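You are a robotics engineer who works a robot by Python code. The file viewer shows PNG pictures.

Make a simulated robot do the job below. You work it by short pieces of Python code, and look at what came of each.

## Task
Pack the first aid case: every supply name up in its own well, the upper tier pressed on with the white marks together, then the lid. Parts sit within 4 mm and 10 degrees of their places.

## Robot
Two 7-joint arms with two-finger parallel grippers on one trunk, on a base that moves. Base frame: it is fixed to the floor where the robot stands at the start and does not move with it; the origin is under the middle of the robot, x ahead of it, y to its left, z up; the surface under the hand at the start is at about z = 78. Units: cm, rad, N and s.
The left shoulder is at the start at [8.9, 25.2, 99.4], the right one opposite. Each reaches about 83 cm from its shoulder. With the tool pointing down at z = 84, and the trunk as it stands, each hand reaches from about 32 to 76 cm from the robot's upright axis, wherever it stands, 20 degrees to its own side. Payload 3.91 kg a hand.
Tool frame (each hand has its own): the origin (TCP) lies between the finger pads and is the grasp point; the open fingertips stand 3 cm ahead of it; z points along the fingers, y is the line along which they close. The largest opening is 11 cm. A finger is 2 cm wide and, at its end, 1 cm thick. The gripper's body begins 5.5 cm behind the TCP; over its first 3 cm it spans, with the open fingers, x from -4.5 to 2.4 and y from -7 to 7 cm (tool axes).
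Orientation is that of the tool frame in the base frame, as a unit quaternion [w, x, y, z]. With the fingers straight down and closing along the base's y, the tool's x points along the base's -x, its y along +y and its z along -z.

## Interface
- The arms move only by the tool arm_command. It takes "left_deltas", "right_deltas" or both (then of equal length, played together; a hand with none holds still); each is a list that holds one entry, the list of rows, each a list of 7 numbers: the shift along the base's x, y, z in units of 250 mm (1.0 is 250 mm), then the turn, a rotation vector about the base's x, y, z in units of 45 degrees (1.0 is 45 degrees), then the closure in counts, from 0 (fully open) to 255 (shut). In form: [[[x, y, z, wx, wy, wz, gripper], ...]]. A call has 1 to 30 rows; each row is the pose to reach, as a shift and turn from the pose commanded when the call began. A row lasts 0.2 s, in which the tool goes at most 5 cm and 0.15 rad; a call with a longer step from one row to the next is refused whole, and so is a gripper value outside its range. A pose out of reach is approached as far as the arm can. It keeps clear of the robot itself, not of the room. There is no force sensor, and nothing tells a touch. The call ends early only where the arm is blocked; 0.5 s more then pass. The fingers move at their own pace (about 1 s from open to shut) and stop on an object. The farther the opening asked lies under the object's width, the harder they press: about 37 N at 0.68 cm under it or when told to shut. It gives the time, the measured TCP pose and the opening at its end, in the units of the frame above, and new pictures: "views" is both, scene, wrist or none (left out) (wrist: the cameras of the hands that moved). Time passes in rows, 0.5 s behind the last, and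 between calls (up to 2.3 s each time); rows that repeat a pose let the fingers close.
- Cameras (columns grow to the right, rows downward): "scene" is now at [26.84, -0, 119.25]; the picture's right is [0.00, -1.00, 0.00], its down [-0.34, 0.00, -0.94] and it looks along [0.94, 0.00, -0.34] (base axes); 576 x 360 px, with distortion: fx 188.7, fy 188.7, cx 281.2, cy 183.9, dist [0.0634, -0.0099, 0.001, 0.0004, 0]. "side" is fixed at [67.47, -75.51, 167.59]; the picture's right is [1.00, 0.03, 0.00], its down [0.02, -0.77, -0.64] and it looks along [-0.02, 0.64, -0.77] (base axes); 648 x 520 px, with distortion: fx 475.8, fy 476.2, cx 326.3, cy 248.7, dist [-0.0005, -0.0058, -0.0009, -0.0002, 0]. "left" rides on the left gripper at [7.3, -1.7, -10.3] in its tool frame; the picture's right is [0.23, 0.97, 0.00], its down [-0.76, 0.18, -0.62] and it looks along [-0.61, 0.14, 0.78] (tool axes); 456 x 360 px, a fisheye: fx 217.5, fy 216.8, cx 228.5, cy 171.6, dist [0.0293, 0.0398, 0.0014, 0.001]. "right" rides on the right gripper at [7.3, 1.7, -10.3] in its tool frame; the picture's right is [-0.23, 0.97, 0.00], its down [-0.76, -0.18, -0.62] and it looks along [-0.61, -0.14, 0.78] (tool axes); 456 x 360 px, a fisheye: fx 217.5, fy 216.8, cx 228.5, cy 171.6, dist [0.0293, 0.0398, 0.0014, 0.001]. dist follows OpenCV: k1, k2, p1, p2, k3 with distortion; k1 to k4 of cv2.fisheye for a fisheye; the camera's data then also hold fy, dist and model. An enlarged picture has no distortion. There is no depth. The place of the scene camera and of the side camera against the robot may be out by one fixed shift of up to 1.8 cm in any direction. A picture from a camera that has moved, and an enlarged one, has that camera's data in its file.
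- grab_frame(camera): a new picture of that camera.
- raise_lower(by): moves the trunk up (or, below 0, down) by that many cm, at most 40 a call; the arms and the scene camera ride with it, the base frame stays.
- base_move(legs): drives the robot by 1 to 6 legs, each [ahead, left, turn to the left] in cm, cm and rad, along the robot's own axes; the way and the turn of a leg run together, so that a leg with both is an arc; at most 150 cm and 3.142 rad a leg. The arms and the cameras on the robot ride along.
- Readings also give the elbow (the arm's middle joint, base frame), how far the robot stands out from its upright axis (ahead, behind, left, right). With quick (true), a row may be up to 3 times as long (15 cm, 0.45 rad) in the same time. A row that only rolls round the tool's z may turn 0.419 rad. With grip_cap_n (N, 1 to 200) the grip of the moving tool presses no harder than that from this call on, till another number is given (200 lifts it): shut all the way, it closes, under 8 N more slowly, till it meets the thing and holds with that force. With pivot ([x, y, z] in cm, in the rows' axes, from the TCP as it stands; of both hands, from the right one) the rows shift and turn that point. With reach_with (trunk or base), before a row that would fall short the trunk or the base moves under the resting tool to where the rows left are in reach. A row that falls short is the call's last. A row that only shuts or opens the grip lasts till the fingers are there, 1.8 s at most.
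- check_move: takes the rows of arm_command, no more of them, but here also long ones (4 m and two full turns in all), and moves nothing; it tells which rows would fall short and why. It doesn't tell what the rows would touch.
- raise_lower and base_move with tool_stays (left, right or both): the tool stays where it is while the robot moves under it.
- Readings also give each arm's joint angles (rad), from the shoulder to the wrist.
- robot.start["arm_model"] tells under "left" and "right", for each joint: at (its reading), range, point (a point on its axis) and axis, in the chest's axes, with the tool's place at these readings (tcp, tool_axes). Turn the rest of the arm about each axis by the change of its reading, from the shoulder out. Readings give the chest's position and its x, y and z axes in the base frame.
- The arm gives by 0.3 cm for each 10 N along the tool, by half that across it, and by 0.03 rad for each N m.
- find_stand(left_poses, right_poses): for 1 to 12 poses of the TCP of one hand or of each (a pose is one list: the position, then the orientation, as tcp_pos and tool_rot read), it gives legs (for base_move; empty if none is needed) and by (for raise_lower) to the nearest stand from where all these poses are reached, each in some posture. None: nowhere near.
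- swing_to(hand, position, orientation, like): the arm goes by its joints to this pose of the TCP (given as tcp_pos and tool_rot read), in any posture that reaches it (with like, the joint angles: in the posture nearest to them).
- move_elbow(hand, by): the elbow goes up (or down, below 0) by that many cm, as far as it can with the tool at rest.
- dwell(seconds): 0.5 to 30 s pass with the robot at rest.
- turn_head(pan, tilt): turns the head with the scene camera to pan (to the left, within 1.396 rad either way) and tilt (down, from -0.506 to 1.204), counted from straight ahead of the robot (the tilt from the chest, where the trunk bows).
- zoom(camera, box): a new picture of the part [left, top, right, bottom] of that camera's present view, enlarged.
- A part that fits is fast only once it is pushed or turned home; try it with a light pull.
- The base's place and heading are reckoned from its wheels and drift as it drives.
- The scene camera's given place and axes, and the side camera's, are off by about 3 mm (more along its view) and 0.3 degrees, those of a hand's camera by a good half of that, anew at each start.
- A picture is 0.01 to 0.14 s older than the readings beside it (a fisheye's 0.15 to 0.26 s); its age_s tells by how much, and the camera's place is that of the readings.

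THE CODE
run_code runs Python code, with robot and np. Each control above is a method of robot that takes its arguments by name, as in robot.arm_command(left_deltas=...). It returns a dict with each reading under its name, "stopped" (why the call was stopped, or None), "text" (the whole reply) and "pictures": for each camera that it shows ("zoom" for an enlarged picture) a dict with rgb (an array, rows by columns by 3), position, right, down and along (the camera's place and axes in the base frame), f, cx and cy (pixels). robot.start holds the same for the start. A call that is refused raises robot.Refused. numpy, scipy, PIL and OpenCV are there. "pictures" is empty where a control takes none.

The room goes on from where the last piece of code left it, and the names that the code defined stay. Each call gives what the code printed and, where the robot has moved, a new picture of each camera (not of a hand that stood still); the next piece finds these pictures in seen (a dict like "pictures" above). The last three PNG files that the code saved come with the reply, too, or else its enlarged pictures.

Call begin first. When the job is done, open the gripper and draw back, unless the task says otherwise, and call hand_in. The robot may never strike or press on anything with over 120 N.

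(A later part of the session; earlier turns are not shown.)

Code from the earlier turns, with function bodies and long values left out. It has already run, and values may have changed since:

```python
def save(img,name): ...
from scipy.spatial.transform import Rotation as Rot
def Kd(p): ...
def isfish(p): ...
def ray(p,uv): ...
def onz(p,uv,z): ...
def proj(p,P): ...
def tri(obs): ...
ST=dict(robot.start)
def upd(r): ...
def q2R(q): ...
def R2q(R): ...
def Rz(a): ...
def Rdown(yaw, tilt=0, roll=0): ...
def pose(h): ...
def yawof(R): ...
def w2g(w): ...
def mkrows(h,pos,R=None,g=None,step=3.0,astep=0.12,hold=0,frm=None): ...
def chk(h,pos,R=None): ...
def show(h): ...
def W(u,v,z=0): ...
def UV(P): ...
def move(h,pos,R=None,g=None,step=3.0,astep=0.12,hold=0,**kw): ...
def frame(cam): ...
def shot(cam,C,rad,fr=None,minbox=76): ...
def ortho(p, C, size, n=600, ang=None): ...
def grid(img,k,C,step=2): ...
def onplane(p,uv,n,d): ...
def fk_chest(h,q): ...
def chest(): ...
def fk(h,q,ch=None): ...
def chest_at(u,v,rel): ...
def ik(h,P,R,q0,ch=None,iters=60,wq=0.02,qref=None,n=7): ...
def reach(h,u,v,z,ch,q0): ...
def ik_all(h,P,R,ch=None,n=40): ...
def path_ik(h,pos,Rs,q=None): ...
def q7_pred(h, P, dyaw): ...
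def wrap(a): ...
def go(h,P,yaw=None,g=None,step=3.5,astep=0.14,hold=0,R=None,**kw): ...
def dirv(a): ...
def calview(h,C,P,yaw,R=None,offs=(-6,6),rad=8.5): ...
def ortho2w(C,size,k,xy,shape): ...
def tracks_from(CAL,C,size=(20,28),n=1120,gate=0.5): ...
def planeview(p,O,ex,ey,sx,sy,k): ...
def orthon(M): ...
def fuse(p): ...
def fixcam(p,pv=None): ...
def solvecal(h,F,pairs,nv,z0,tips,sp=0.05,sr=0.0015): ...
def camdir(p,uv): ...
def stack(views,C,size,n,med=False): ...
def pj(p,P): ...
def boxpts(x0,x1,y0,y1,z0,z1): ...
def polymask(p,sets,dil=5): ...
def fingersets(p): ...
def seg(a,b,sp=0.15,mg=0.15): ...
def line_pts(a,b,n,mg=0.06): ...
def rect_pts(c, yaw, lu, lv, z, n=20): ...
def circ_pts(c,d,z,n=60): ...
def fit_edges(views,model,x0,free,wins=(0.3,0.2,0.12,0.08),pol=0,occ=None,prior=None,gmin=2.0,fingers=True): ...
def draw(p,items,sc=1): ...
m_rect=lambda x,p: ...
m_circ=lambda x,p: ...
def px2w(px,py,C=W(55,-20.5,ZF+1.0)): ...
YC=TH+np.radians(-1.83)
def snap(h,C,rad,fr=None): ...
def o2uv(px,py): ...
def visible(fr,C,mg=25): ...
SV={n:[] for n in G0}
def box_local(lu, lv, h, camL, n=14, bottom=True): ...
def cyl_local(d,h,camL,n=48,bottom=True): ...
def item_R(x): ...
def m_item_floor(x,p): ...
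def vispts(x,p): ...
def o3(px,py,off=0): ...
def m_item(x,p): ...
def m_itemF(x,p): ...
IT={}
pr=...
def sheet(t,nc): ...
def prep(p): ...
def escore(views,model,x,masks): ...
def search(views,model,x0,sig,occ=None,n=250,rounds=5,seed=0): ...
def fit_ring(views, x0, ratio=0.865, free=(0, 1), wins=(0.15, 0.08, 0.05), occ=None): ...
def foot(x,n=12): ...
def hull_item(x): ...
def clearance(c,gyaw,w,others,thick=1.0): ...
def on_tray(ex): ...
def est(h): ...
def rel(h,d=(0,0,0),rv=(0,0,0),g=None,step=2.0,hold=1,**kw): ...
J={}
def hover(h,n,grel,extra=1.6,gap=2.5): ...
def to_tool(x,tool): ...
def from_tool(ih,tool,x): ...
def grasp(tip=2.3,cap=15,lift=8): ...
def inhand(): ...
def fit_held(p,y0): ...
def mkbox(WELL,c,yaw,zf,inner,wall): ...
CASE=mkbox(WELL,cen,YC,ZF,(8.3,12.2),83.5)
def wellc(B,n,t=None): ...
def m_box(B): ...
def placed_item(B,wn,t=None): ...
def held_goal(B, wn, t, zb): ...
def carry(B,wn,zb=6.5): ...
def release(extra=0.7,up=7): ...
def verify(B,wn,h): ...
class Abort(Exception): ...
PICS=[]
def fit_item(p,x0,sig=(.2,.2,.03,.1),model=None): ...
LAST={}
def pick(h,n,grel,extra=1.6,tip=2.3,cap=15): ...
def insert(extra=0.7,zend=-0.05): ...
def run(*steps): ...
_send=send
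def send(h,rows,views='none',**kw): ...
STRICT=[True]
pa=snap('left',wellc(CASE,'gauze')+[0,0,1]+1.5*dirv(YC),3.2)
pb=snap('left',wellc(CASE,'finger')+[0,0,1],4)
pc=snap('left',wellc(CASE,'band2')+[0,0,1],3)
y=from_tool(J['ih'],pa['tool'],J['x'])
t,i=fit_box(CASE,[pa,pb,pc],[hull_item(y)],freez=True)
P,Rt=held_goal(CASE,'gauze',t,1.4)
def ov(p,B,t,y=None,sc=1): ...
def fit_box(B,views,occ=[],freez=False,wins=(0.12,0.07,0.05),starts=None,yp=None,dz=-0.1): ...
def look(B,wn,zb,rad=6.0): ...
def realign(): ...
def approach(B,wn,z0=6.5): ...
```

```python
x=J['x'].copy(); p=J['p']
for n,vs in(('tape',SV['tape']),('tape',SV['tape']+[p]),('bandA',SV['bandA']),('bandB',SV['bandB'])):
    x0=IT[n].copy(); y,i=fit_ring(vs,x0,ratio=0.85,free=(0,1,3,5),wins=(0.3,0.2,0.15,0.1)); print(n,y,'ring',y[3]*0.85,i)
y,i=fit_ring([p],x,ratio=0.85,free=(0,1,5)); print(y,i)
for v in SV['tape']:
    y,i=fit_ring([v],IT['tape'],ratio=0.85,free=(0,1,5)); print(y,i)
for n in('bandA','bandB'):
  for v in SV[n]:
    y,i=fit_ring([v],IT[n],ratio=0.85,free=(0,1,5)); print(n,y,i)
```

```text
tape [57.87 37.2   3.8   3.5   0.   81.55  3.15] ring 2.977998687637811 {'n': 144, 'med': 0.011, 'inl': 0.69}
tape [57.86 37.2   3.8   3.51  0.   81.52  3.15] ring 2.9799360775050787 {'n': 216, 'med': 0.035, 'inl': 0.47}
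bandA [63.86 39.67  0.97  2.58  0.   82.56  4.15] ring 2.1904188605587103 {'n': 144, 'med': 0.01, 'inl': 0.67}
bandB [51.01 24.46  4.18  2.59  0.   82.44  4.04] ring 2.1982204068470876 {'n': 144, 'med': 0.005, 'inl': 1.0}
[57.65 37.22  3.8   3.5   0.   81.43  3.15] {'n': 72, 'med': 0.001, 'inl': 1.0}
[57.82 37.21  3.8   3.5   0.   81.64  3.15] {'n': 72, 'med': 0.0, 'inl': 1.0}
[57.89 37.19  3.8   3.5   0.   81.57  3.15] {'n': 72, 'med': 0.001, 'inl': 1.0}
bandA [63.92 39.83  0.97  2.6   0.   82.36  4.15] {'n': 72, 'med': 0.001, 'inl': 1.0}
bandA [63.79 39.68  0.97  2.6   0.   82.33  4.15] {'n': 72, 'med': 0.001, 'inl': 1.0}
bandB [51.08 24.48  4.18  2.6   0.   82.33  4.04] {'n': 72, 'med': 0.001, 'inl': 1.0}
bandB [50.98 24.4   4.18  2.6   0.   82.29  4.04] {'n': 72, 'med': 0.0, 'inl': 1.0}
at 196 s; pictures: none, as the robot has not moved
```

```python
RING=0.85; ZT=78.35
_fit_held_box=fit_held
def fit_held(p,y0):
    if y0[4]==0:
        y,i=fit_ring([p],y0,ratio=RING,wins=(0.25,0.12,0.05),free=(0,1,5))
        def mm(z,p_):
            R=item_R(z); O=np.array([z[0],z[1],z[5]])-R[:,2]*(z[6]-0.08); P,T,V=cyl_local(z[3],z[6]-0.08,R.T@(p_['position']-O)); V[:48]=False
            return P@R.T+O,T@R.T,V
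        try:
            y2,i2=fit_edges([p],mm,y,[7,8],wins=(0.08,0.05),prior=[0,0,0,0,0,0,0,1,1]); i['tilt']=np.round(np.degrees(y2[7:]-y[7:]),1).tolist()
        except ValueError: pass
        return y,i
    return _fit_held_box(p,y0)
def fit_item(p,x0,sig=(.2,.2,.03,.1),model=None):
    x0=np.array(x0,float); rd=x0[4]==0; model=model or m_itemF
    if rd: x,i=fit_ring([p],x0,ratio=RING,wins=(0.3,0.15,0.08,0.05),free=(0,1,5))
    else:
        x,s=search([p],model,x0,[sig[0],sig[1],sig[2],0,0,sig[3],0],n=100)
        x,i=fit_edges([p],model,x,[0,1,2,5],wins=(0.07,0.04),prior=pr)
    LAST['fi']=i
    return x,i
for n in('bandA','bandB'): IT[n][5]=82.33; IT[n][6]=4.0
y,i=fit_item(J['p'],J['x']); y[6]=y[5]-ZT; J['x']=y; print(y,i)
run(lambda:PICS.append(grasp(tip=1.5)),lambda:approach(CASE,'tape'))
```

```text
[57.65 37.22  3.8   3.5   0.   81.43  3.08] {'n': 72, 'med': 0.001, 'inl': 1.0}
closed at 3.52 TCP err [0.05 0.01 0.14]
in hand [ 0.05 -0.02  1.49] was [0.   0.   1.42] turn [ 0. -0.  0.] {'n': 63, 'med': 0.001, 'inl': 1.0, 'tilt': [-0.4, 0.7]} w 3.52
left pos [52.72 -5.96 89.86] yaw -165.6 z [-0.002, -0.002, -1.0] w 3.5 q [2.395, 0.291, -1.534, 1.765, -1.363, 1.625, 1.733] elb [47.2, 24.25, 106.58]
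look 6.5 {'n': 175, 'med': 0.009, 'inl': 0.91, 'd': [-0.034, -0.018, -0.004, -0.031]} to go [-0.07 -0.01 -0.08] deg [ 0.1  -0.1  -0.01]
look 1.4 {'n': 133, 'med': 0.011, 'inl': 0.88, 'd': [-0.082, -0.063, -0.002, -0.029]} to go [ 0.03 -0.03 -0.06] deg [ 0.08 -0.12  0.2 ]
at 209 s; pictures: scene, left, side, z1.png
```

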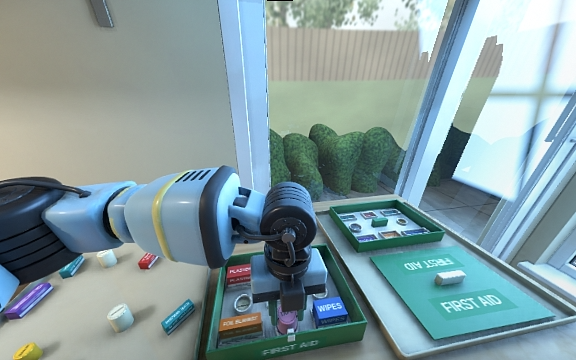

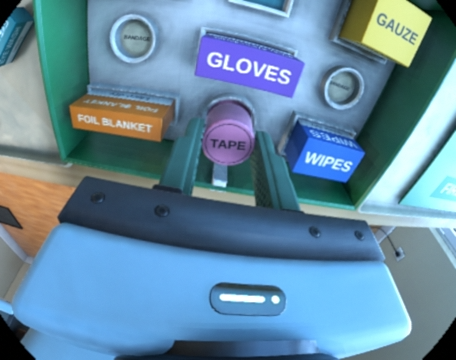

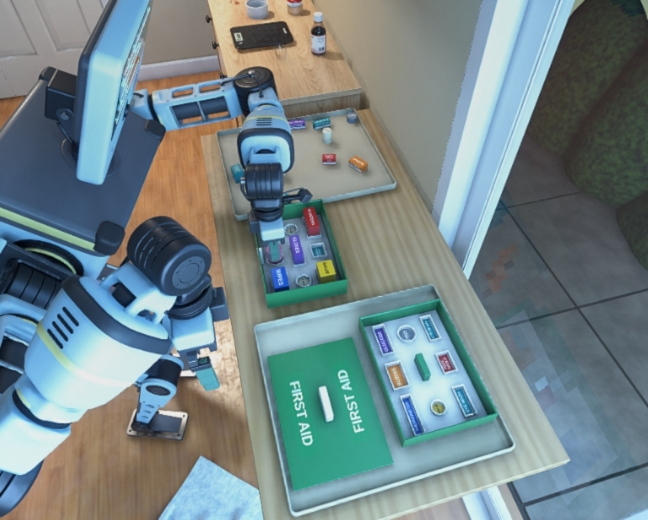

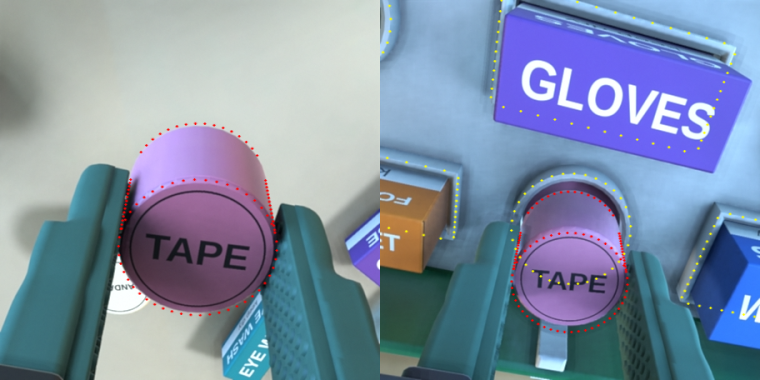

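```python
def verify(B,wn,h):
    fr=frame(h); Rt=pose(h)[1]; C=wellc(B,wn)+[0,0,2]
    p=snap(h,C,6.5,fr); vs=[p]+[snap(h,C+s*7*Rt[:,1],5.5,fr) for s in(-1,1) if np.all(np.abs(Rz(-B['yaw'])[:2,:2]@((C+s*6.5*Rt[:,1])[:2]-B['c']))<np.array(B['inner']))]
    t,i=fit_box(B,vs,freez=True,dz=0); x=placed_item(B,wn,t)
    if x[4]==0: y,i2=fit_ring([p],x,ratio=RING,free=(0,1,5),wins=(0.25,0.12,0.05))
    else: y,i2=fit_edges([p],lambda z,p_:(lambda o:(o[0],o[1],o[2]&(o[0][:,2]>t[3]+1.3)))(m_item(z,p_)),x,[0,1,2,5],wins=(0.15,0.08,0.05),prior=pr)
    print('verify box',i,'| item off',np.round(y[[0,1,5]]-x[[0,1,5]],2),'yaw %.1f'%np.degrees(y[2]-x[2]),i2)
    return ov(p,B,t,x)
run(insert,lambda:pick('left','bandB',180,tip=2.0),lambda:approach(CASE,'band2'))
```

```text
look 0.4 {'n': 127, 'med': 0.012, 'inl': 0.87, 'd': [-0.071, -0.062, -0.002, -0.254]} to go [-0.    0.   -0.09] deg [ 0.03 -0.12  0.23]
opened to 4.17
verify box {'n': 161, 'med': 0.011, 'inl': 0.91, 'd': [-0.118, -0.01, -0.003, 0.027]} | item off [-0.02 -0.02 -0.09] yaw 0.0 {'n': 72, 'med': 0.001, 'inl': 1.0}
clear {}
bandB shift [0.13 0.13] dyaw 0.0 top 82.23 {'n': 72, 'med': 0.0, 'inl': 1.0}
left pos [50.83 24.53 87.71] yaw 59.3 z [-0.006, 0.003, -1.0] w 6.69 q [2.21, 1.166, -1.349, 2.098, -1.445, 1.773, -1.161] elb [30.92, 47.12, 100.3]
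closed at 2.57 TCP err [-0.05 -0.23  0.15]
in hand [ 0.1  -0.11  0.77] was [0.   0.   1.12] turn [-0. -0. -0.] {'n': 52, 'med': 0.019, 'inl': 0.67, 'tilt': [-1.0, -0.7]} w 2.57
left pos [ 59.7  -12.27  89.72] yaw -165.4 z [0.004, 0.001, -1.0] w 2.57 q [2.327, 0.042, -1.489, 1.314, -1.466, 1.689, 1.538] elb [48.11, 15.84, 105.0]
look 6.5 {'n': 139, 'med': 0.008, 'inl': 0.95, 'd': [0.015, 0.047, -0.003, -0.015]} to go [ 0.08 -0.22  0.11] deg [-0.07  0.2  -0.15]
look 1.4 {'n': 124, 'med': 0.009, 'inl': 0.93, 'd': [-0.04, -0.131, -0.001, -0.114]} to go [-0.09 -0.   -0.2 ] deg [-0.05 -0.3  -0.01]
look 1.4 {'n': 124, 'med': 0.012, 'inl': 0.9, 'd': [0.007, 0.015, -0.002, -0.097]} to go [-0.13  0.15 -0.04] deg [-0.03 -0.31 -0.05]
look 1.4 {'n': 133, 'med': 0.013, 'inl': 0.86, 'd': [0.005, -0.001, -0.003, -0.115]} to go [ 0.    0.08 -0.02] deg [-0.01  0.13  0.01]
at 234 s; pictures: scene, left, side, z1.png
```

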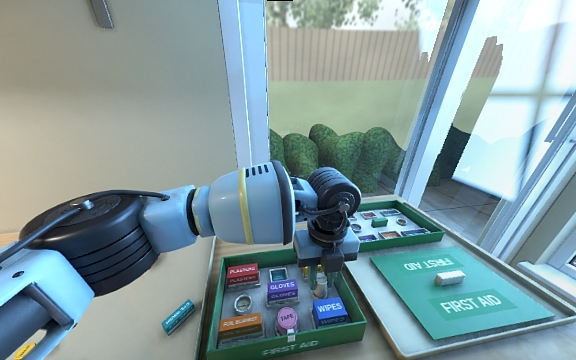

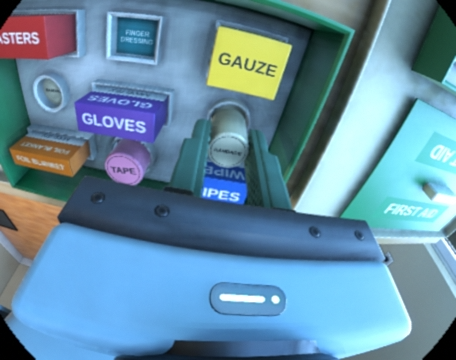

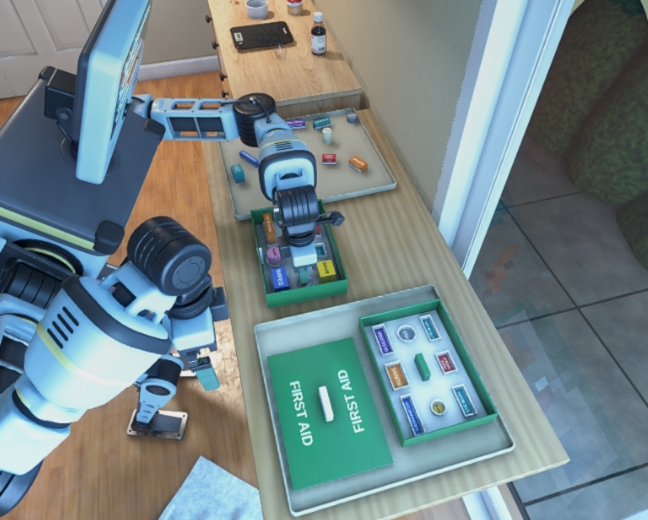

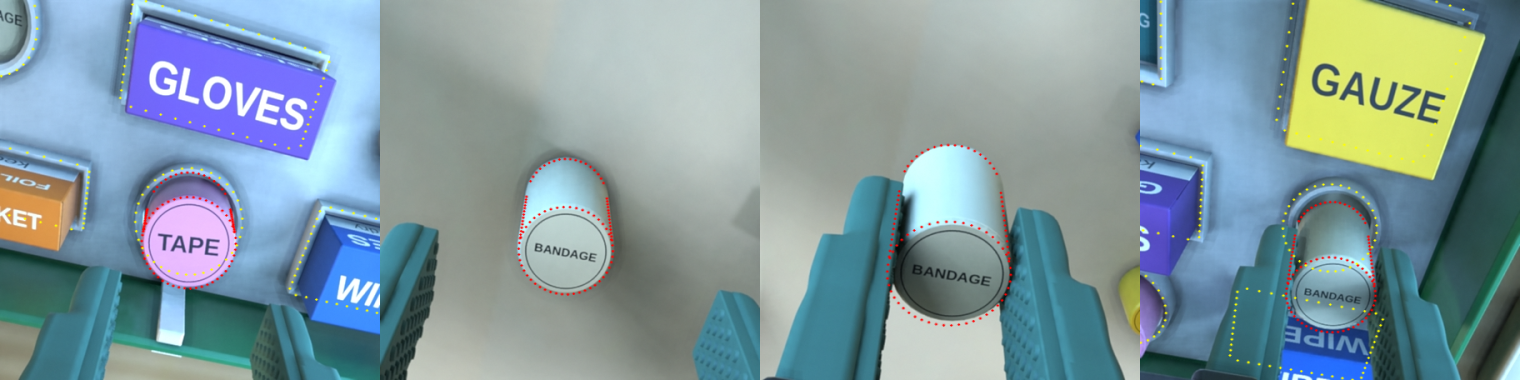

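```python
def ring_multi(p,y0,off=0.2):
    best=None
    for dx,dy in((0,0),(1,0),(-1,0),(0,1),(0,-1),(1,1),(-1,1),(1,-1),(-1,-1)):
        s=np.array(y0,float).copy(); s[:2]+=np.array([dx,dy])*off*0.7
        try: y,i=fit_ring([p],s,ratio=RING,wins=(0.1,0.06,0.04,0.03),free=(0,1,5))
        except ValueError: continue
        sc=i['n']*i['inl']*(1-20*i['med'])
        if best is None or sc>best[0]: best=(sc,y,i)
    return best[1],best[2]
def fit_held(p,y0):
    if y0[4]==0:
        y,i=ring_multi(p,y0)
        def mm(z,p_):
            R=item_R(z); O=np.array([z[0],z[1],z[5]])-R[:,2]*(z[6]-0.08); P,T,V=cyl_local(z[3],z[6]-0.08,R.T@(p_['position']-O)); V[:48]=False
            return P@R.T+O,T@R.T,V
        try:
            y2,i2=fit_edges([p],mm,y,[7,8],wins=(0.08,0.05),prior=[0,0,0,0,0,0,0,1,1]); i['tilt']=np.round(np.degrees(y2[7:]-y[7:]),1).tolist()
        except ValueError: pass
    else: y,i=_fit_held_box(p,y0)
    LAST['hi']=i
    return y,i
def pick(h,n,grel,extra=1.6,tip=2.3,cap=15):
    x0=IT[n].copy(); PICS.append(hover(h,n,grel,extra))
    if LAST['fi']['inl']<0.8 or np.linalg.norm(J['x'][:2]-x0[:2])>0.6: raise Abort('poor item fit')
    PICS.append(grasp(tip,cap))
    if abs(ST[h+'_gripper_width']-J['wid'])>0.3: raise Abort('width')
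    if LAST['hi']['inl']<0.85 or abs(J['ih'][0][1])>0.08: raise Abort('poor in-hand fit')
J['ih']=(np.array([0,0,1.12]),J['ih'][1])
run(lambda:PICS.append(inhand()),realign)
```

```text
in hand [-0.11 -0.    1.17] was [0.   0.   1.12] turn [ 0.  0. -0.] {'n': 59, 'med': 0.001, 'inl': 1.0, 'tilt': [0.2, -1.8]} w 2.57
look 1.4 {'n': 131, 'med': 0.013, 'inl': 0.87, 'd': [0.009, -0.003, -0.003, -0.103]} to go [0.18 0.23 0.4 ] deg [-0.01  0.13 -0.02]
look 1.4 {'n': 126, 'med': 0.011, 'inl': 0.83, 'd': [0.224, 0.144, -0.005, -0.144]} to go [0.35 0.23 0.05] deg [-0.04  0.1  -0.12]
ABORT large correction
at 234 s; pictures: scene, side, z1.png
```

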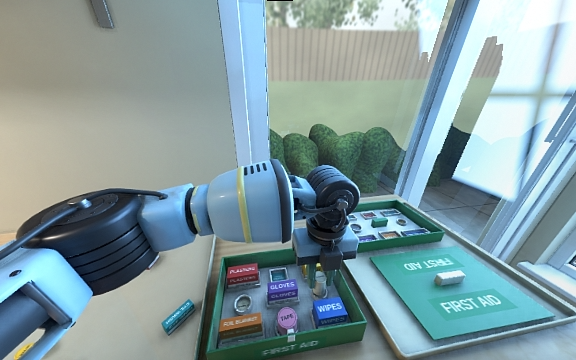

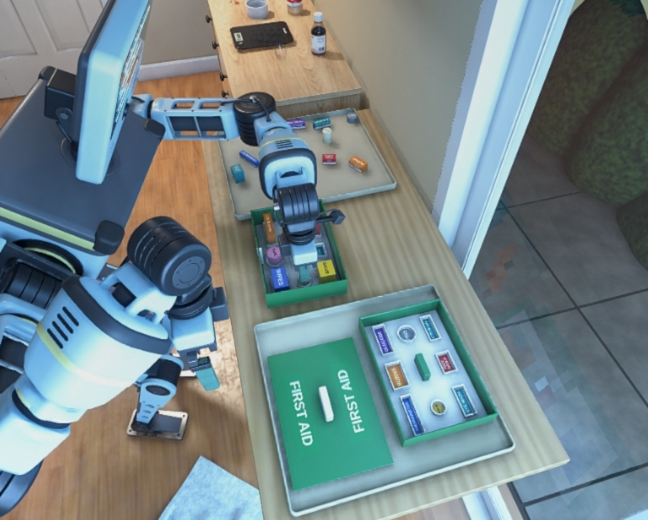

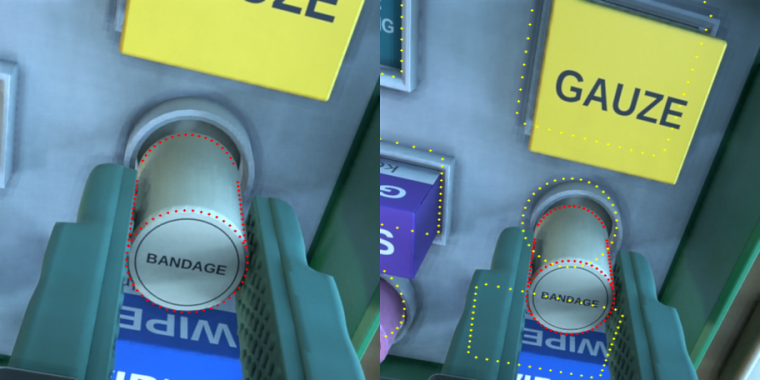

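```python
def fit_box(B,views,occ=[],freez=False,wins=(0.1,0.06,0.04),starts=None,yp=None,dz=-0.1,verbose=False):
    occ=occ+[hull_item(placed_item(B,wn)) for wn in B['filled']]+B.get('occ',lambda:[])()
    t0=np.r_[B['c'],B['yaw'],B['zf']]; best=None; m=m_box(B); yp=B.get('yp',4) if yp is None else yp
    for s in (starts or [(0,0),(.12,0),(-.12,0),(0,.12),(0,-.12),(.15,.15),(-.15,.15),(.15,-.15),(-.15,-.15)]):
        try: t,i=fit_edges(views,m,t0+[s[0],s[1],0,dz*freez],[0,1,2,3] if freez else [0,1,2],wins=wins,occ=occ,prior=[.02,.02,yp,.3],pol=-1)
        except ValueError: continue
        sc=i['n']*i['inl']*(1-15*i['med'])
        if verbose: print(np.round(t-t0,3),i,round(sc))
        if best is None or sc>best[0]: best=(sc,t,i)
    _,t,i=best; i['d']=np.round(t-t0,3).tolist()
    return t,i
fr=frame('left'); C=wellc(CASE,'band2')+[0,0,1.2]; vs=[snap('left',C,6,fr),snap('left',C+6.5*dirv(YC+np.pi/2),5.5,fr)]
y=from_tool(J['ih'],vs[0]['tool'],J['x'])
t,i=fit_box(CASE,vs,[hull_item(y)],freez=True,verbose=True); print(held_goal(CASE,'band2',t,1.4)[0]-vs[0]['tool'][0])
save(np.hstack([ov(p,CASE,t,y) for p in vs]),'z1.png')
```

```text
[-0.09  0.07 -0.   -0.13] {'n': 36, 'med': 0.005, 'inl': 0.81} 27
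[ 0.33  0.   -0.01  0.39] {'n': 48, 'med': 0.02, 'inl': 0.94} 32
[-0.07  0.12 -0.   -0.01] {'n': 47, 'med': 0.014, 'inl': 0.83} 31
[-0.08  0.11  0.01 -0.07] {'n': 42, 'med': 0.015, 'inl': 0.83} 27
[-0.   -0.22 -0.   -0.07] {'n': 94, 'med': 0.009, 'inl': 0.96} 78
[ 0.13  0.18 -0.   -0.03] {'n': 30, 'med': 0.009, 'inl': 0.97} 25
[-0.02  0.16  0.    0.24] {'n': 42, 'med': 0.008, 'inl': 0.88} 33
[ 0.19 -0.17 -0.   -0.1 ] {'n': 87, 'med': 0.007, 'inl': 0.84} 65
[-0.   -0.22 -0.   -0.07] {'n': 94, 'med': 0.009, 'inl': 0.96} 78
[ 0.15 -0.13  0.12]
at 234 s; pictures: z1.png
```

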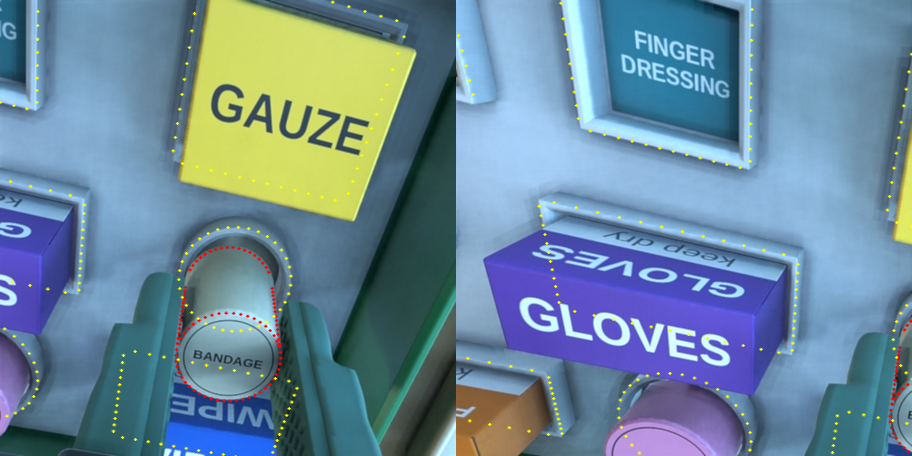

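```python
def stretch(im):
    g=im.astype(float); lo,hi=np.percentile(g,(2,98)); return np.clip((g-lo)/(hi-lo)*255,0,255).astype(np.uint8)
t0=np.r_[CASE['c'],CASE['yaw'],CASE['zf']-0.1]
ims=[]
for C,r_ in((wellc(CASE,'finger')+[0,0,1],3),(wellc(CASE,'band2')+[0,0,1],2.5)):
    p=snap('left',C,r_,fr); q=dict(p); q['rgb']=stretch(p['rgb'])
    ims.append(draw(q,[(m_box(CASE)(t,p)[0],(255,255,0)),(m_box(CASE)(t0,p)[0],(255,0,0))],1.7))
save(np.hstack(ims),'z1.png')
```

```text
at 234 s; pictures: z1.png
```

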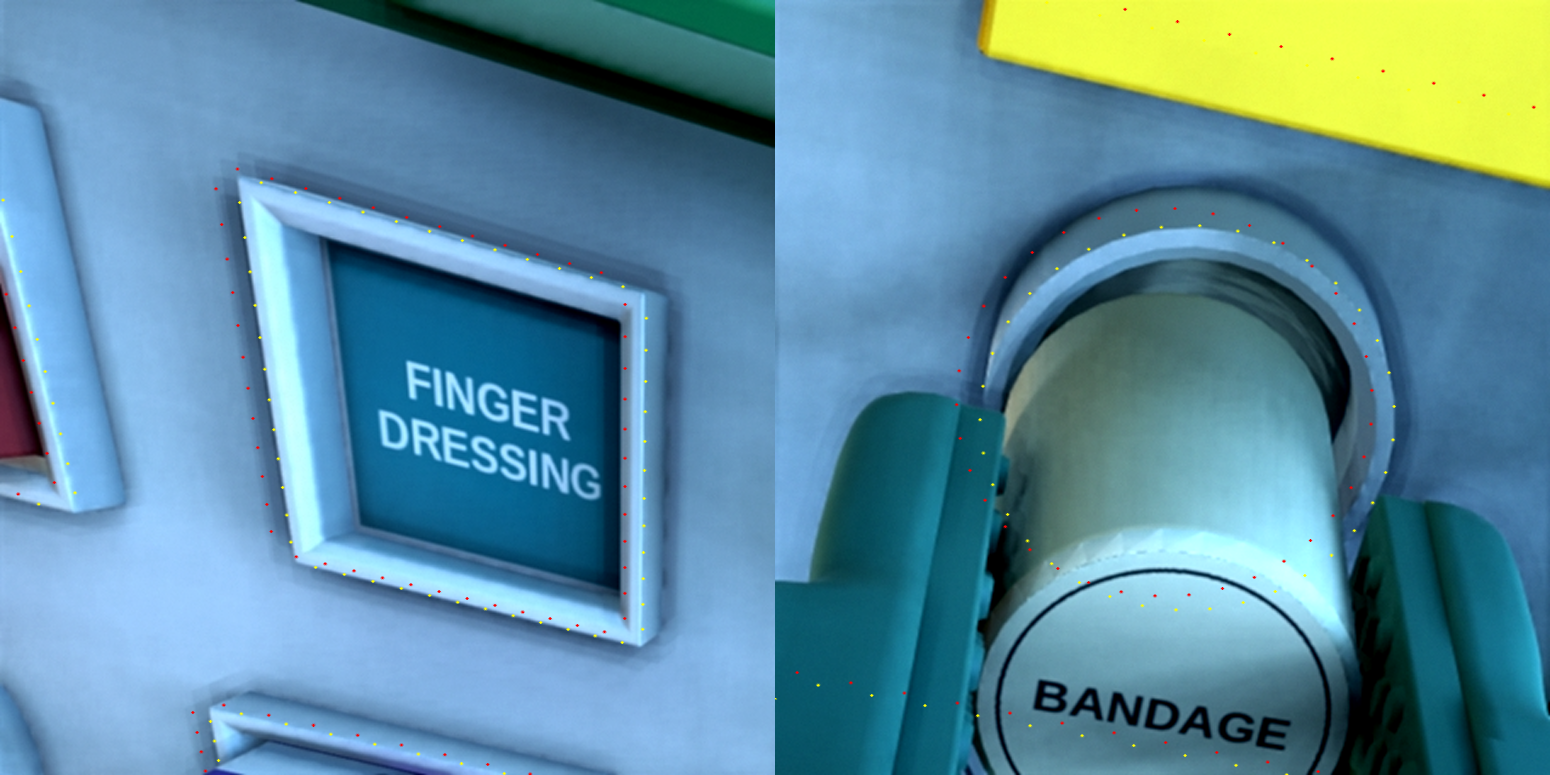

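```python
run(realign,insert,lambda:pick('left','bandA',0,tip=2.0),lambda:approach(CASE,'band1'))
```

```text
look 1.4 {'n': 98, 'med': 0.009, 'inl': 0.96, 'd': [-0.005, -0.222, -0.002, -0.074]} to go [ 0.15 -0.14  0.12] deg [-0.04  0.1   0.03]
look 1.4 {'n': 122, 'med': 0.008, 'inl': 0.94, 'd': [-0.029, -0.084, -0.003, -0.083]} to go [ 0.02 -0.03  0.1 ] deg [-0.06  0.14 -0.01]
look 0.4 {'n': 127, 'med': 0.01, 'inl': 0.96, 'd': [0.012, -0.035, -0.002, -0.227]} to go [ 0.03  0.02 -0.16] deg [-0.03  0.21  0.03]
opened to 3.29
verify box {'n': 165, 'med': 0.009, 'inl': 0.88, 'd': [0.007, -0.097, -0.003, -0.076]} | item off [0.59 0.33 1.87] yaw 0.0 {'n': 72, 'med': 0.022, 'inl': 0.56}
clear {}
bandA shift [-0.1   0.08] dyaw 0.0 top 82.27 {'n': 72, 'med': 0.001, 'inl': 1.0}
left pos [63.72 39.66 87.73] yaw 55.5 z [-0.003, 0.005, -1.0] w 6.69 q [2.201, 1.054, -1.384, 1.339, -1.616, 1.765, -1.89] elb [34.04, 44.51, 101.16]
closed at 2.61 TCP err [-0.04  0.15  0.07]
in hand [-0.06 -0.    1.07] was [0.   0.   1.08] turn [ 0. -0.  0.] {'n': 59, 'med': 0.001, 'inl': 1.0, 'tilt': [-0.3, 1.1]} w 2.61
left pos [56.01  3.18 90.27] yaw 14.6 z [0.003, -0.008, -1.0] w 2.61 q [2.244, 0.517, -1.363, 1.812, -1.468, 1.78, -1.578] elb [45.36, 31.36, 102.2]
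look 6.5 {'n': 144, 'med': 0.011, 'inl': 0.98, 'd': [0.088, 0.092, 0.001, 0.037]} to go [-0.26 -0.1   0.  ] deg [0.45 0.12 0.05]
look 1.4 {'n': 120, 'med': 0.009, 'inl': 0.92, 'd': [0.025, 0.086, -0.002, -0.647]} to go [ 0.25  0.23 -0.67] deg [-0.45 -0.04 -0.05]
look 1.4 {'n': 110, 'med': 0.009, 'inl': 0.94, 'd': [0.155, 0.118, -0.001, -0.103]} to go [0.1  0.06 0.35] deg [-0.44 -0.03 -0.02]
look 1.4 {'n': 120, 'med': 0.011, 'inl': 0.97, 'd': [-0.071, 0.116, -0.003, -0.189]} to go [-0.04  0.    0.22] deg [ 0.09 -0.05 -0.14]
at 259 s; pictures: scene, left, side, z1.png
```

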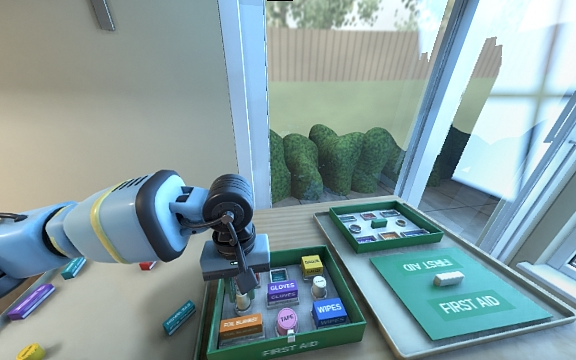

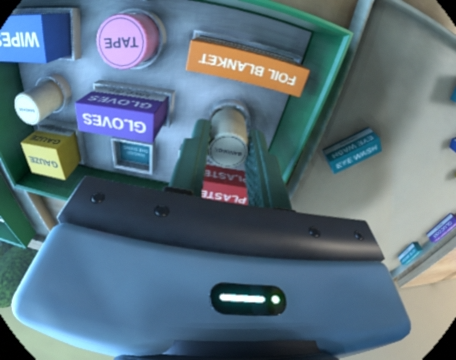

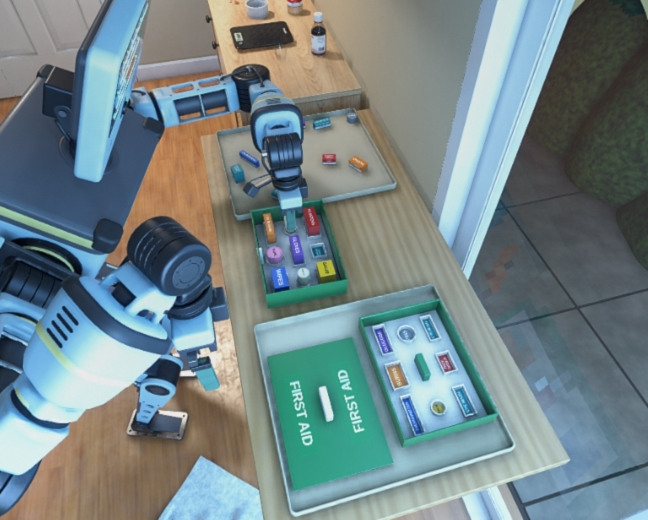

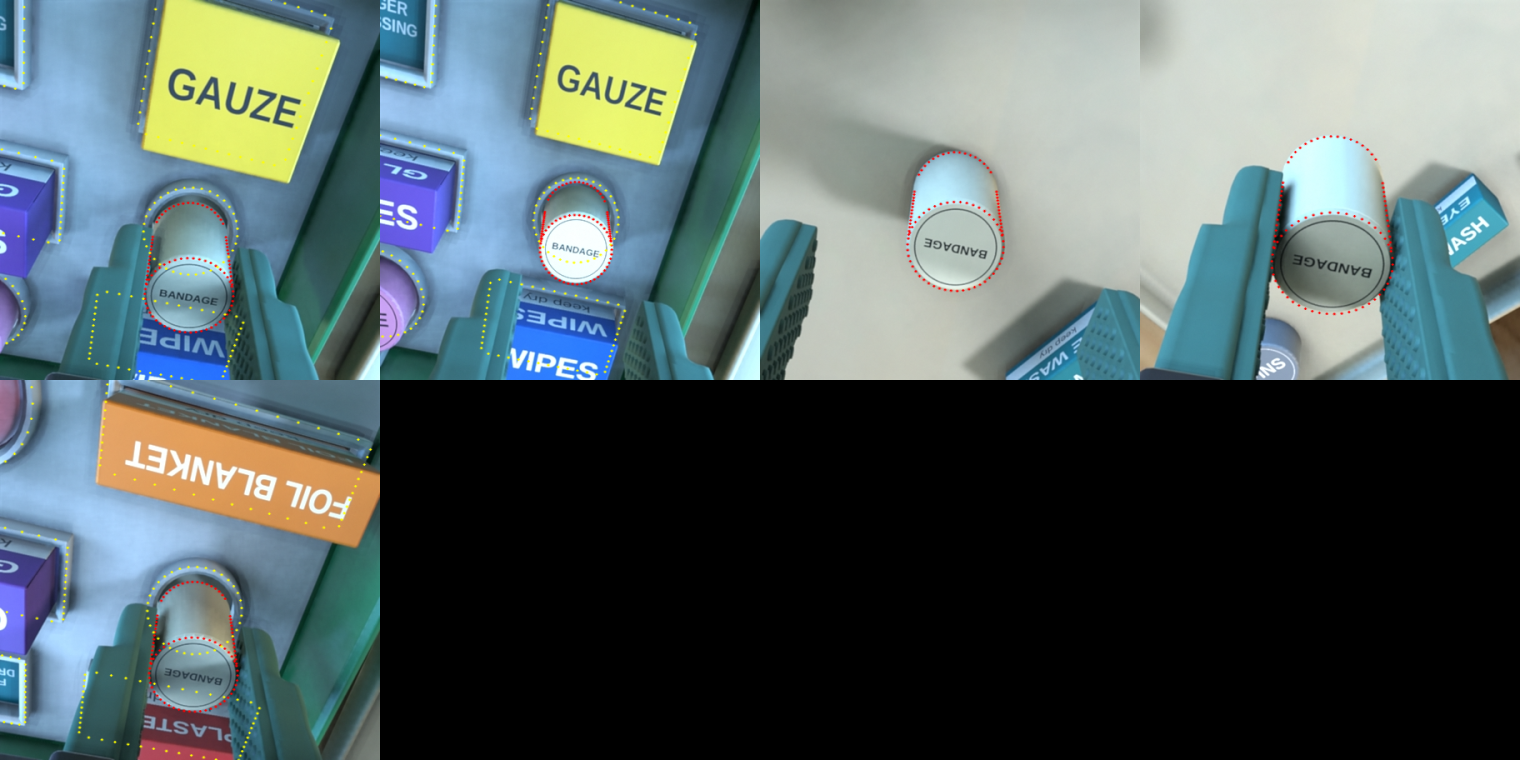

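```python
def fit_box(B,views,occ=[],freez=False,wins=(0.1,0.06,0.04),starts=None,yp=None,dz=-0.1,verbose=False):
    occ=occ+[hull_item(placed_item(B,wn)) for wn in B['filled']]+B.get('occ',lambda:[])()
    t0=np.r_[B['c'],B['yaw'],B['zf']]; best=None; m=m_box(B); yp=B.get('yp',4) if yp is None else yp
    for s in (starts or [(0,0),(.12,0),(-.12,0),(0,.12),(0,-.12),(.15,.15),(-.15,.15),(.15,-.15),(-.15,-.15)]):
        try: t,i=fit_edges(views,m,t0+[s[0],s[1],0,dz*freez],[0,1,2,3] if freez else [0,1,2],wins=wins,occ=occ,prior=[.02,.02,yp,.6],pol=-1)
        except ValueError: continue
        sc=i['n']*i['inl']*(1-15*i['med'])*np.exp(-0.1*(np.linalg.norm(t[:2]-t0[:2])/0.2)**2-0.15*((t[3]-t0[3]-dz*freez)/0.15)**2)
        if verbose: print(np.round(t-t0,3),i,round(sc))
        if best is None or sc>best[0]: best=(sc,t,i)
    _,t,i=best; i['d']=np.round(t-t0,3).tolist()
    return t,i
def verify(B,wn,h):
    fr=frame(h); Rt=pose(h)[1]; C=wellc(B,wn)+[0,0,2]
    p=snap(h,C,6.5,fr); vs=[p]+[snap(h,C+s*7*Rt[:,1],5.5,fr) for s in(-1,1) if np.all(np.abs(Rz(-B['yaw'])[:2,:2]@((C+s*6.5*Rt[:,1])[:2]-B['c']))<np.array(B['inner']))]
    t,i=fit_box(B,vs,freez=True,dz=0); x=placed_item(B,wn,t)
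    if x[4]==0: y,i2=ring_multi(p,x,0.15)
    else: y,i2=fit_edges([p],lambda z,p_:(lambda o:(o[0],o[1],o[2]&(o[0][:,2]>t[3]+1.3)))(m_item(z,p_)),x,[0,1,2,5],wins=(0.15,0.08,0.05),prior=pr)
    print('verify box',i,'| item off',np.round(y[[0,1,5]]-x[[0,1,5]],2),'yaw %.1f'%np.degrees(y[2]-x[2]),i2)
    return ov(p,B,t,x)
run(insert)
x=IT['finger']
for z in(83.4,88,92): print(z,chk('left',[x[0],x[1],z],Rdown(x[2]+np.pi)))
```

```text
look 0.4 {'n': 103, 'med': 0.011, 'inl': 0.93, 'd': [0.009, 0.068, -0.003, -0.199]} to go [ 0.01  0.   -0.08] deg [ 0.15 -0.04 -0.14]
opened to 3.27
verify box {'n': 151, 'med': 0.015, 'inl': 0.96, 'd': [0.02, 0.143, -0.001, -0.044]} | item off [ 0.1   0.04 -0.2 ] yaw 0.0 {'n': 66, 'med': 0.001, 'inl': 1.0}
83.4 left hand would fall short: row 1 (row 1: joint 4 at its end (1 is at the shoulder); short by 0.6 cm and 0.0 rad; the last pose is in reach with the trunk moved by 5.0 cm; with reach_with the robot looks for a place from which the rows are in reach)
88 every row is in reach
92 every row is in reach
at 264 s; pictures: scene, left, side, z1.png
```

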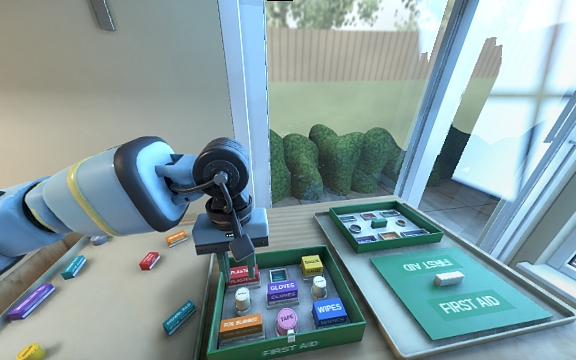

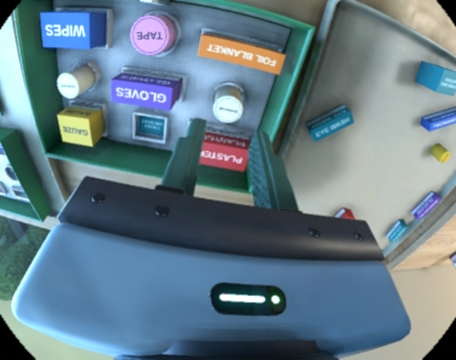

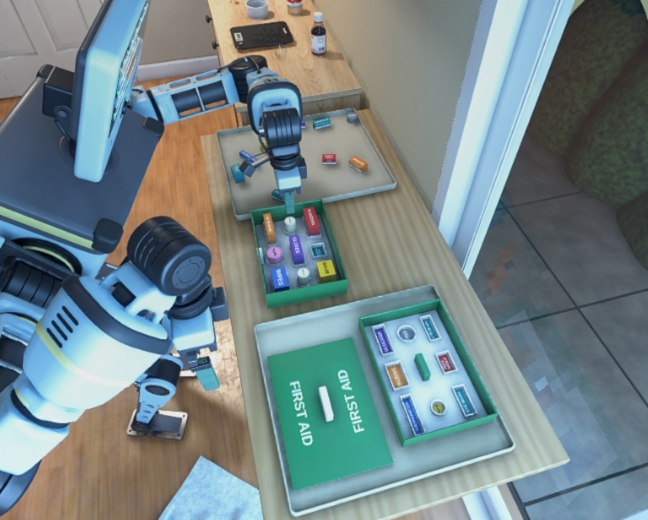

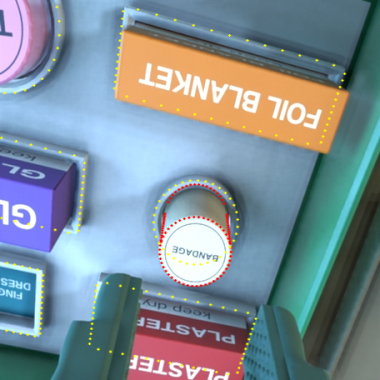

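```python
r=upd(robot.raise_lower(by=7)); print(r['stopped'],ST['chest position']); show('left'); show('right')
x=IT['finger']; ok=True
for z in(83.2,88,92):
    t=chk('left',[x[0]-0.4,x[1],z],Rdown(x[2]+np.pi)); print(z,t); ok&=t.startswith('every')
if ok: run(lambda:pick('left','finger',180,tip=2.0),lambda:approach(CASE,'finger'))
```

```text
None [12.18, -7.59, 108.07]
left pos [55.73  3.17 97.34] yaw 14.6 z [-0.002, -0.002, -1.0] w 3.27 q [2.056, 0.471, -1.203, 1.77, -1.562, 1.911, -1.599] elb [44.79, 30.06, 106.01]
right pos [ 48.42 -42.78 113.25] yaw 16.4 z [0.006, -0.001, -1.0] w 10.99 q [2.786, 1.1, -1.609, 1.836, -1.11, 2.009, -2.592] elb [28.14, -60.96, 117.92]
83.2 every row is in reach
88 every row is in reach
92 every row is in reach
clear {}
finger shift [-0.01  0.  ] dyaw 0.5 top 82.14 {'n': 98, 'med': 0.014, 'inl': 0.99}
left pos [39.95 22.51 87.54] yaw 28.0 z [-0.001, 0.006, -1.0] w 7.28 q [1.941, 1.325, -1.384, 2.48, -1.595, 1.614, -1.503] elb [24.99, 49.05, 105.38]
closed at 3.24 TCP err [-0.13 -0.06  0.1 ]
in hand [-0.12 -0.02  1.33] was [0.   0.   1.21] turn [-0.   -0.95  0.  ] {'n': 59, 'med': 0.003, 'inl': 1.0, 'pitch': -0.95} w 3.24
left pos [62.92 -3.36 90.27] yaw -165.4 z [0.015, 0.008, -1.0] w 3.24 q [2.115, 0.251, -1.471, 1.386, -1.618, 1.66, 1.386] elb [46.84, 22.99, 106.6]
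look 6.5 {'n': 137, 'med': 0.011, 'inl': 0.94, 'd': [0.088, -0.103, 0.002, -0.287]} to go [ 0.04 -0.06 -0.17] deg [-0.15  0.02  0.07]
look 1.4 {'n': 68, 'med': 0.012, 'inl': 0.85, 'd': [0.149, 0.025, 0.001, -0.072]} to go [0.02 0.14 0.14] deg [-0.18  0.02  0.12]
look 1.4 {'n': 61, 'med': 0.009, 'inl': 0.79, 'd': [0.07, 0.146, -0.005, -0.17]} to go [-0.08 -0.03  0.01] deg [ 0.27  0.08 -0.66]
ABORT poor well fit
at 282 s; pictures: scene, right, left, side, z1.png
```

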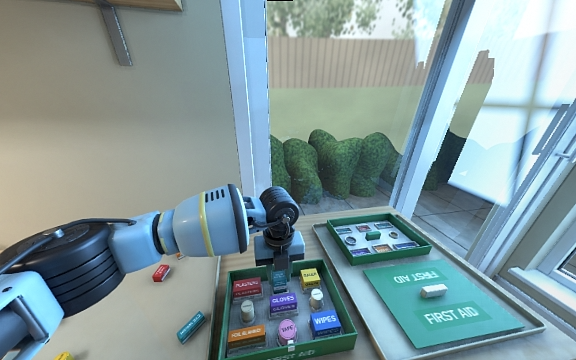

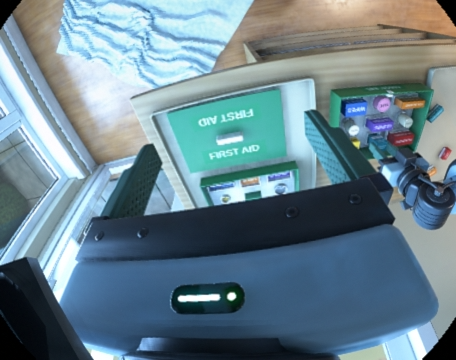

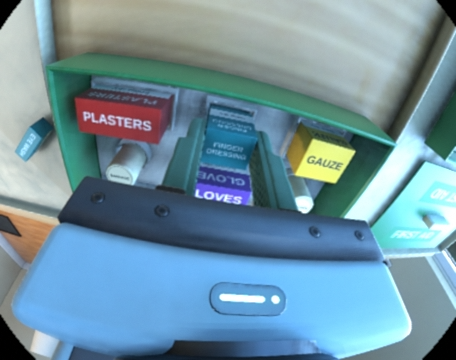

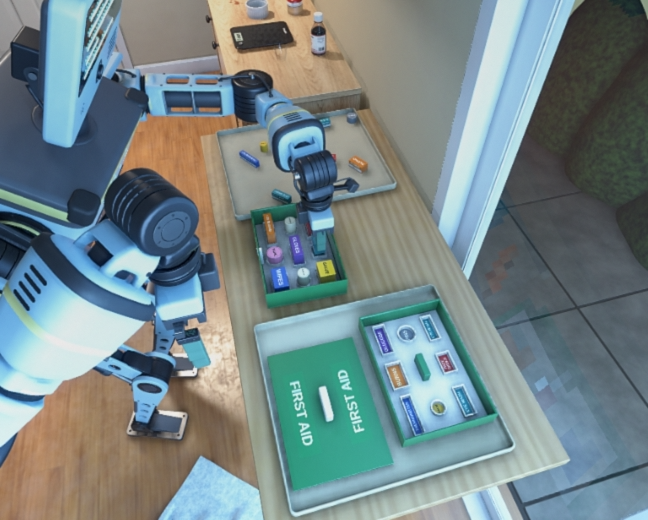

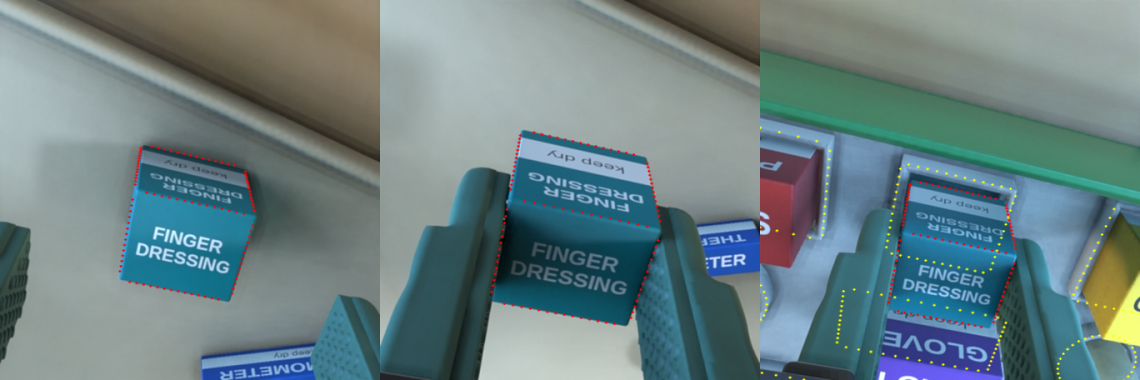

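```python
def closeup(B,wn,t,rad=2.8,sc=1.7,sides=True):
    h=J['h']; fr=frame(h); Rt=pose(h)[1]; C=wellc(B,wn)+[0,0,1]+0.8*Rt[:,0]; ims=[]
    for s in ((0,-1,1) if sides else (0,)):
        p=snap(h,C+s*5*Rt[:,1],rad,fr); q=dict(p); q['rgb']=stretch(p['rgb']); y=from_tool(J['ih'],p['tool'],J['x'])
        ims.append(draw(q,[(m_box(B)(t,p)[0],(255,255,0)),(vispts(y,p),(255,0,0))],sc))
    return ims
ims=closeup(CASE,'finger',J['t']); save(ims[0],'z1.png'); save(np.hstack(ims[1:]),'z2.png')
```

```text
at 282 s; pictures: z1.png, z2.png
```

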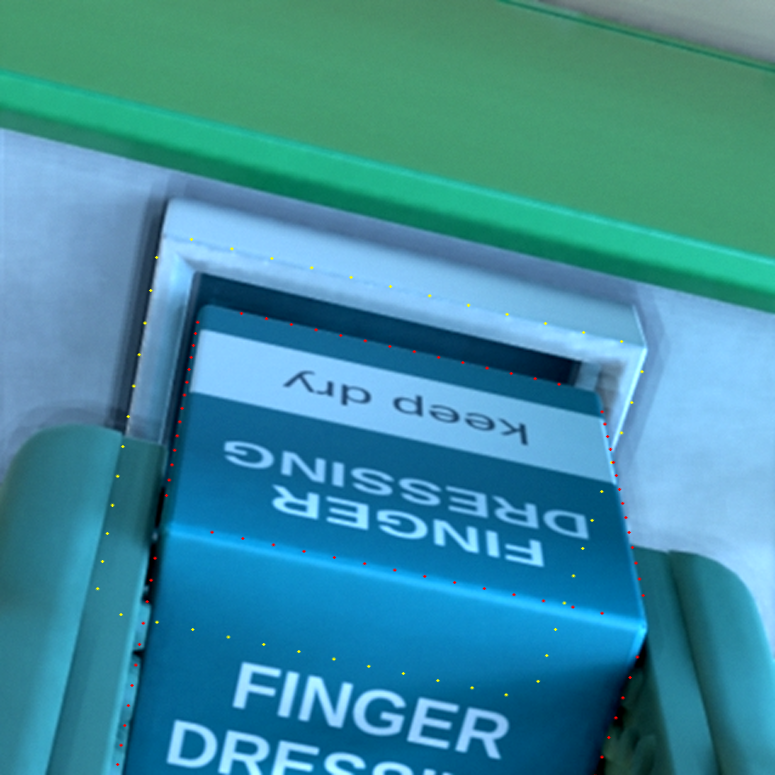

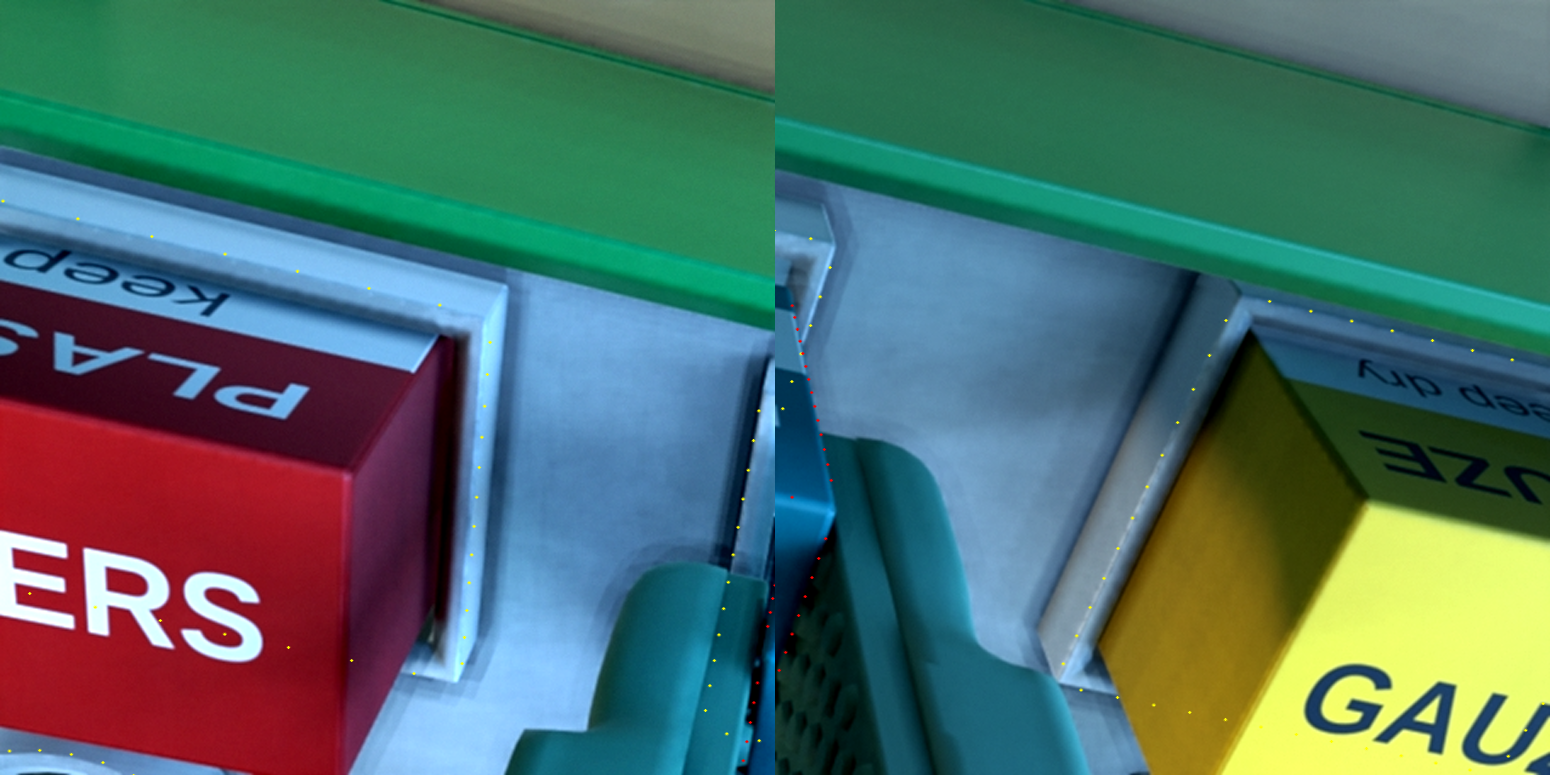

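```python
rel('left',[-0.09,-0.03,-0.3],[0,0,-0.004],hold=0); rel('left',[0,0,-0.7],step=0.25,hold=1)
def lk():
    d,rv,im=look(CASE,'finger',0.4); PICS.append(im)
run(lk)
ims=closeup(CASE,'finger',J['t'],sides=False); save(ims[0],'z1.png'); show('left')
```

```text
look 0.4 {'n': 60, 'med': 0.013, 'inl': 0.77, 'd': [0.168, -0.056, -0.01, -0.122]} to go [ 0.07 -0.1   0.06] deg [ 0.22  0.09 -0.91]
ABORT poor well fit
left pos [62.99 -3.43 84.07] yaw -165.1 z [0.018, 0.0, -1.0] w 3.24 q [2.023, 0.257, -1.52, 1.388, -1.693, 1.567, 1.389] elb [46.74, 23.29, 103.24]
at 284 s; pictures: scene, left, side, z1.png
```

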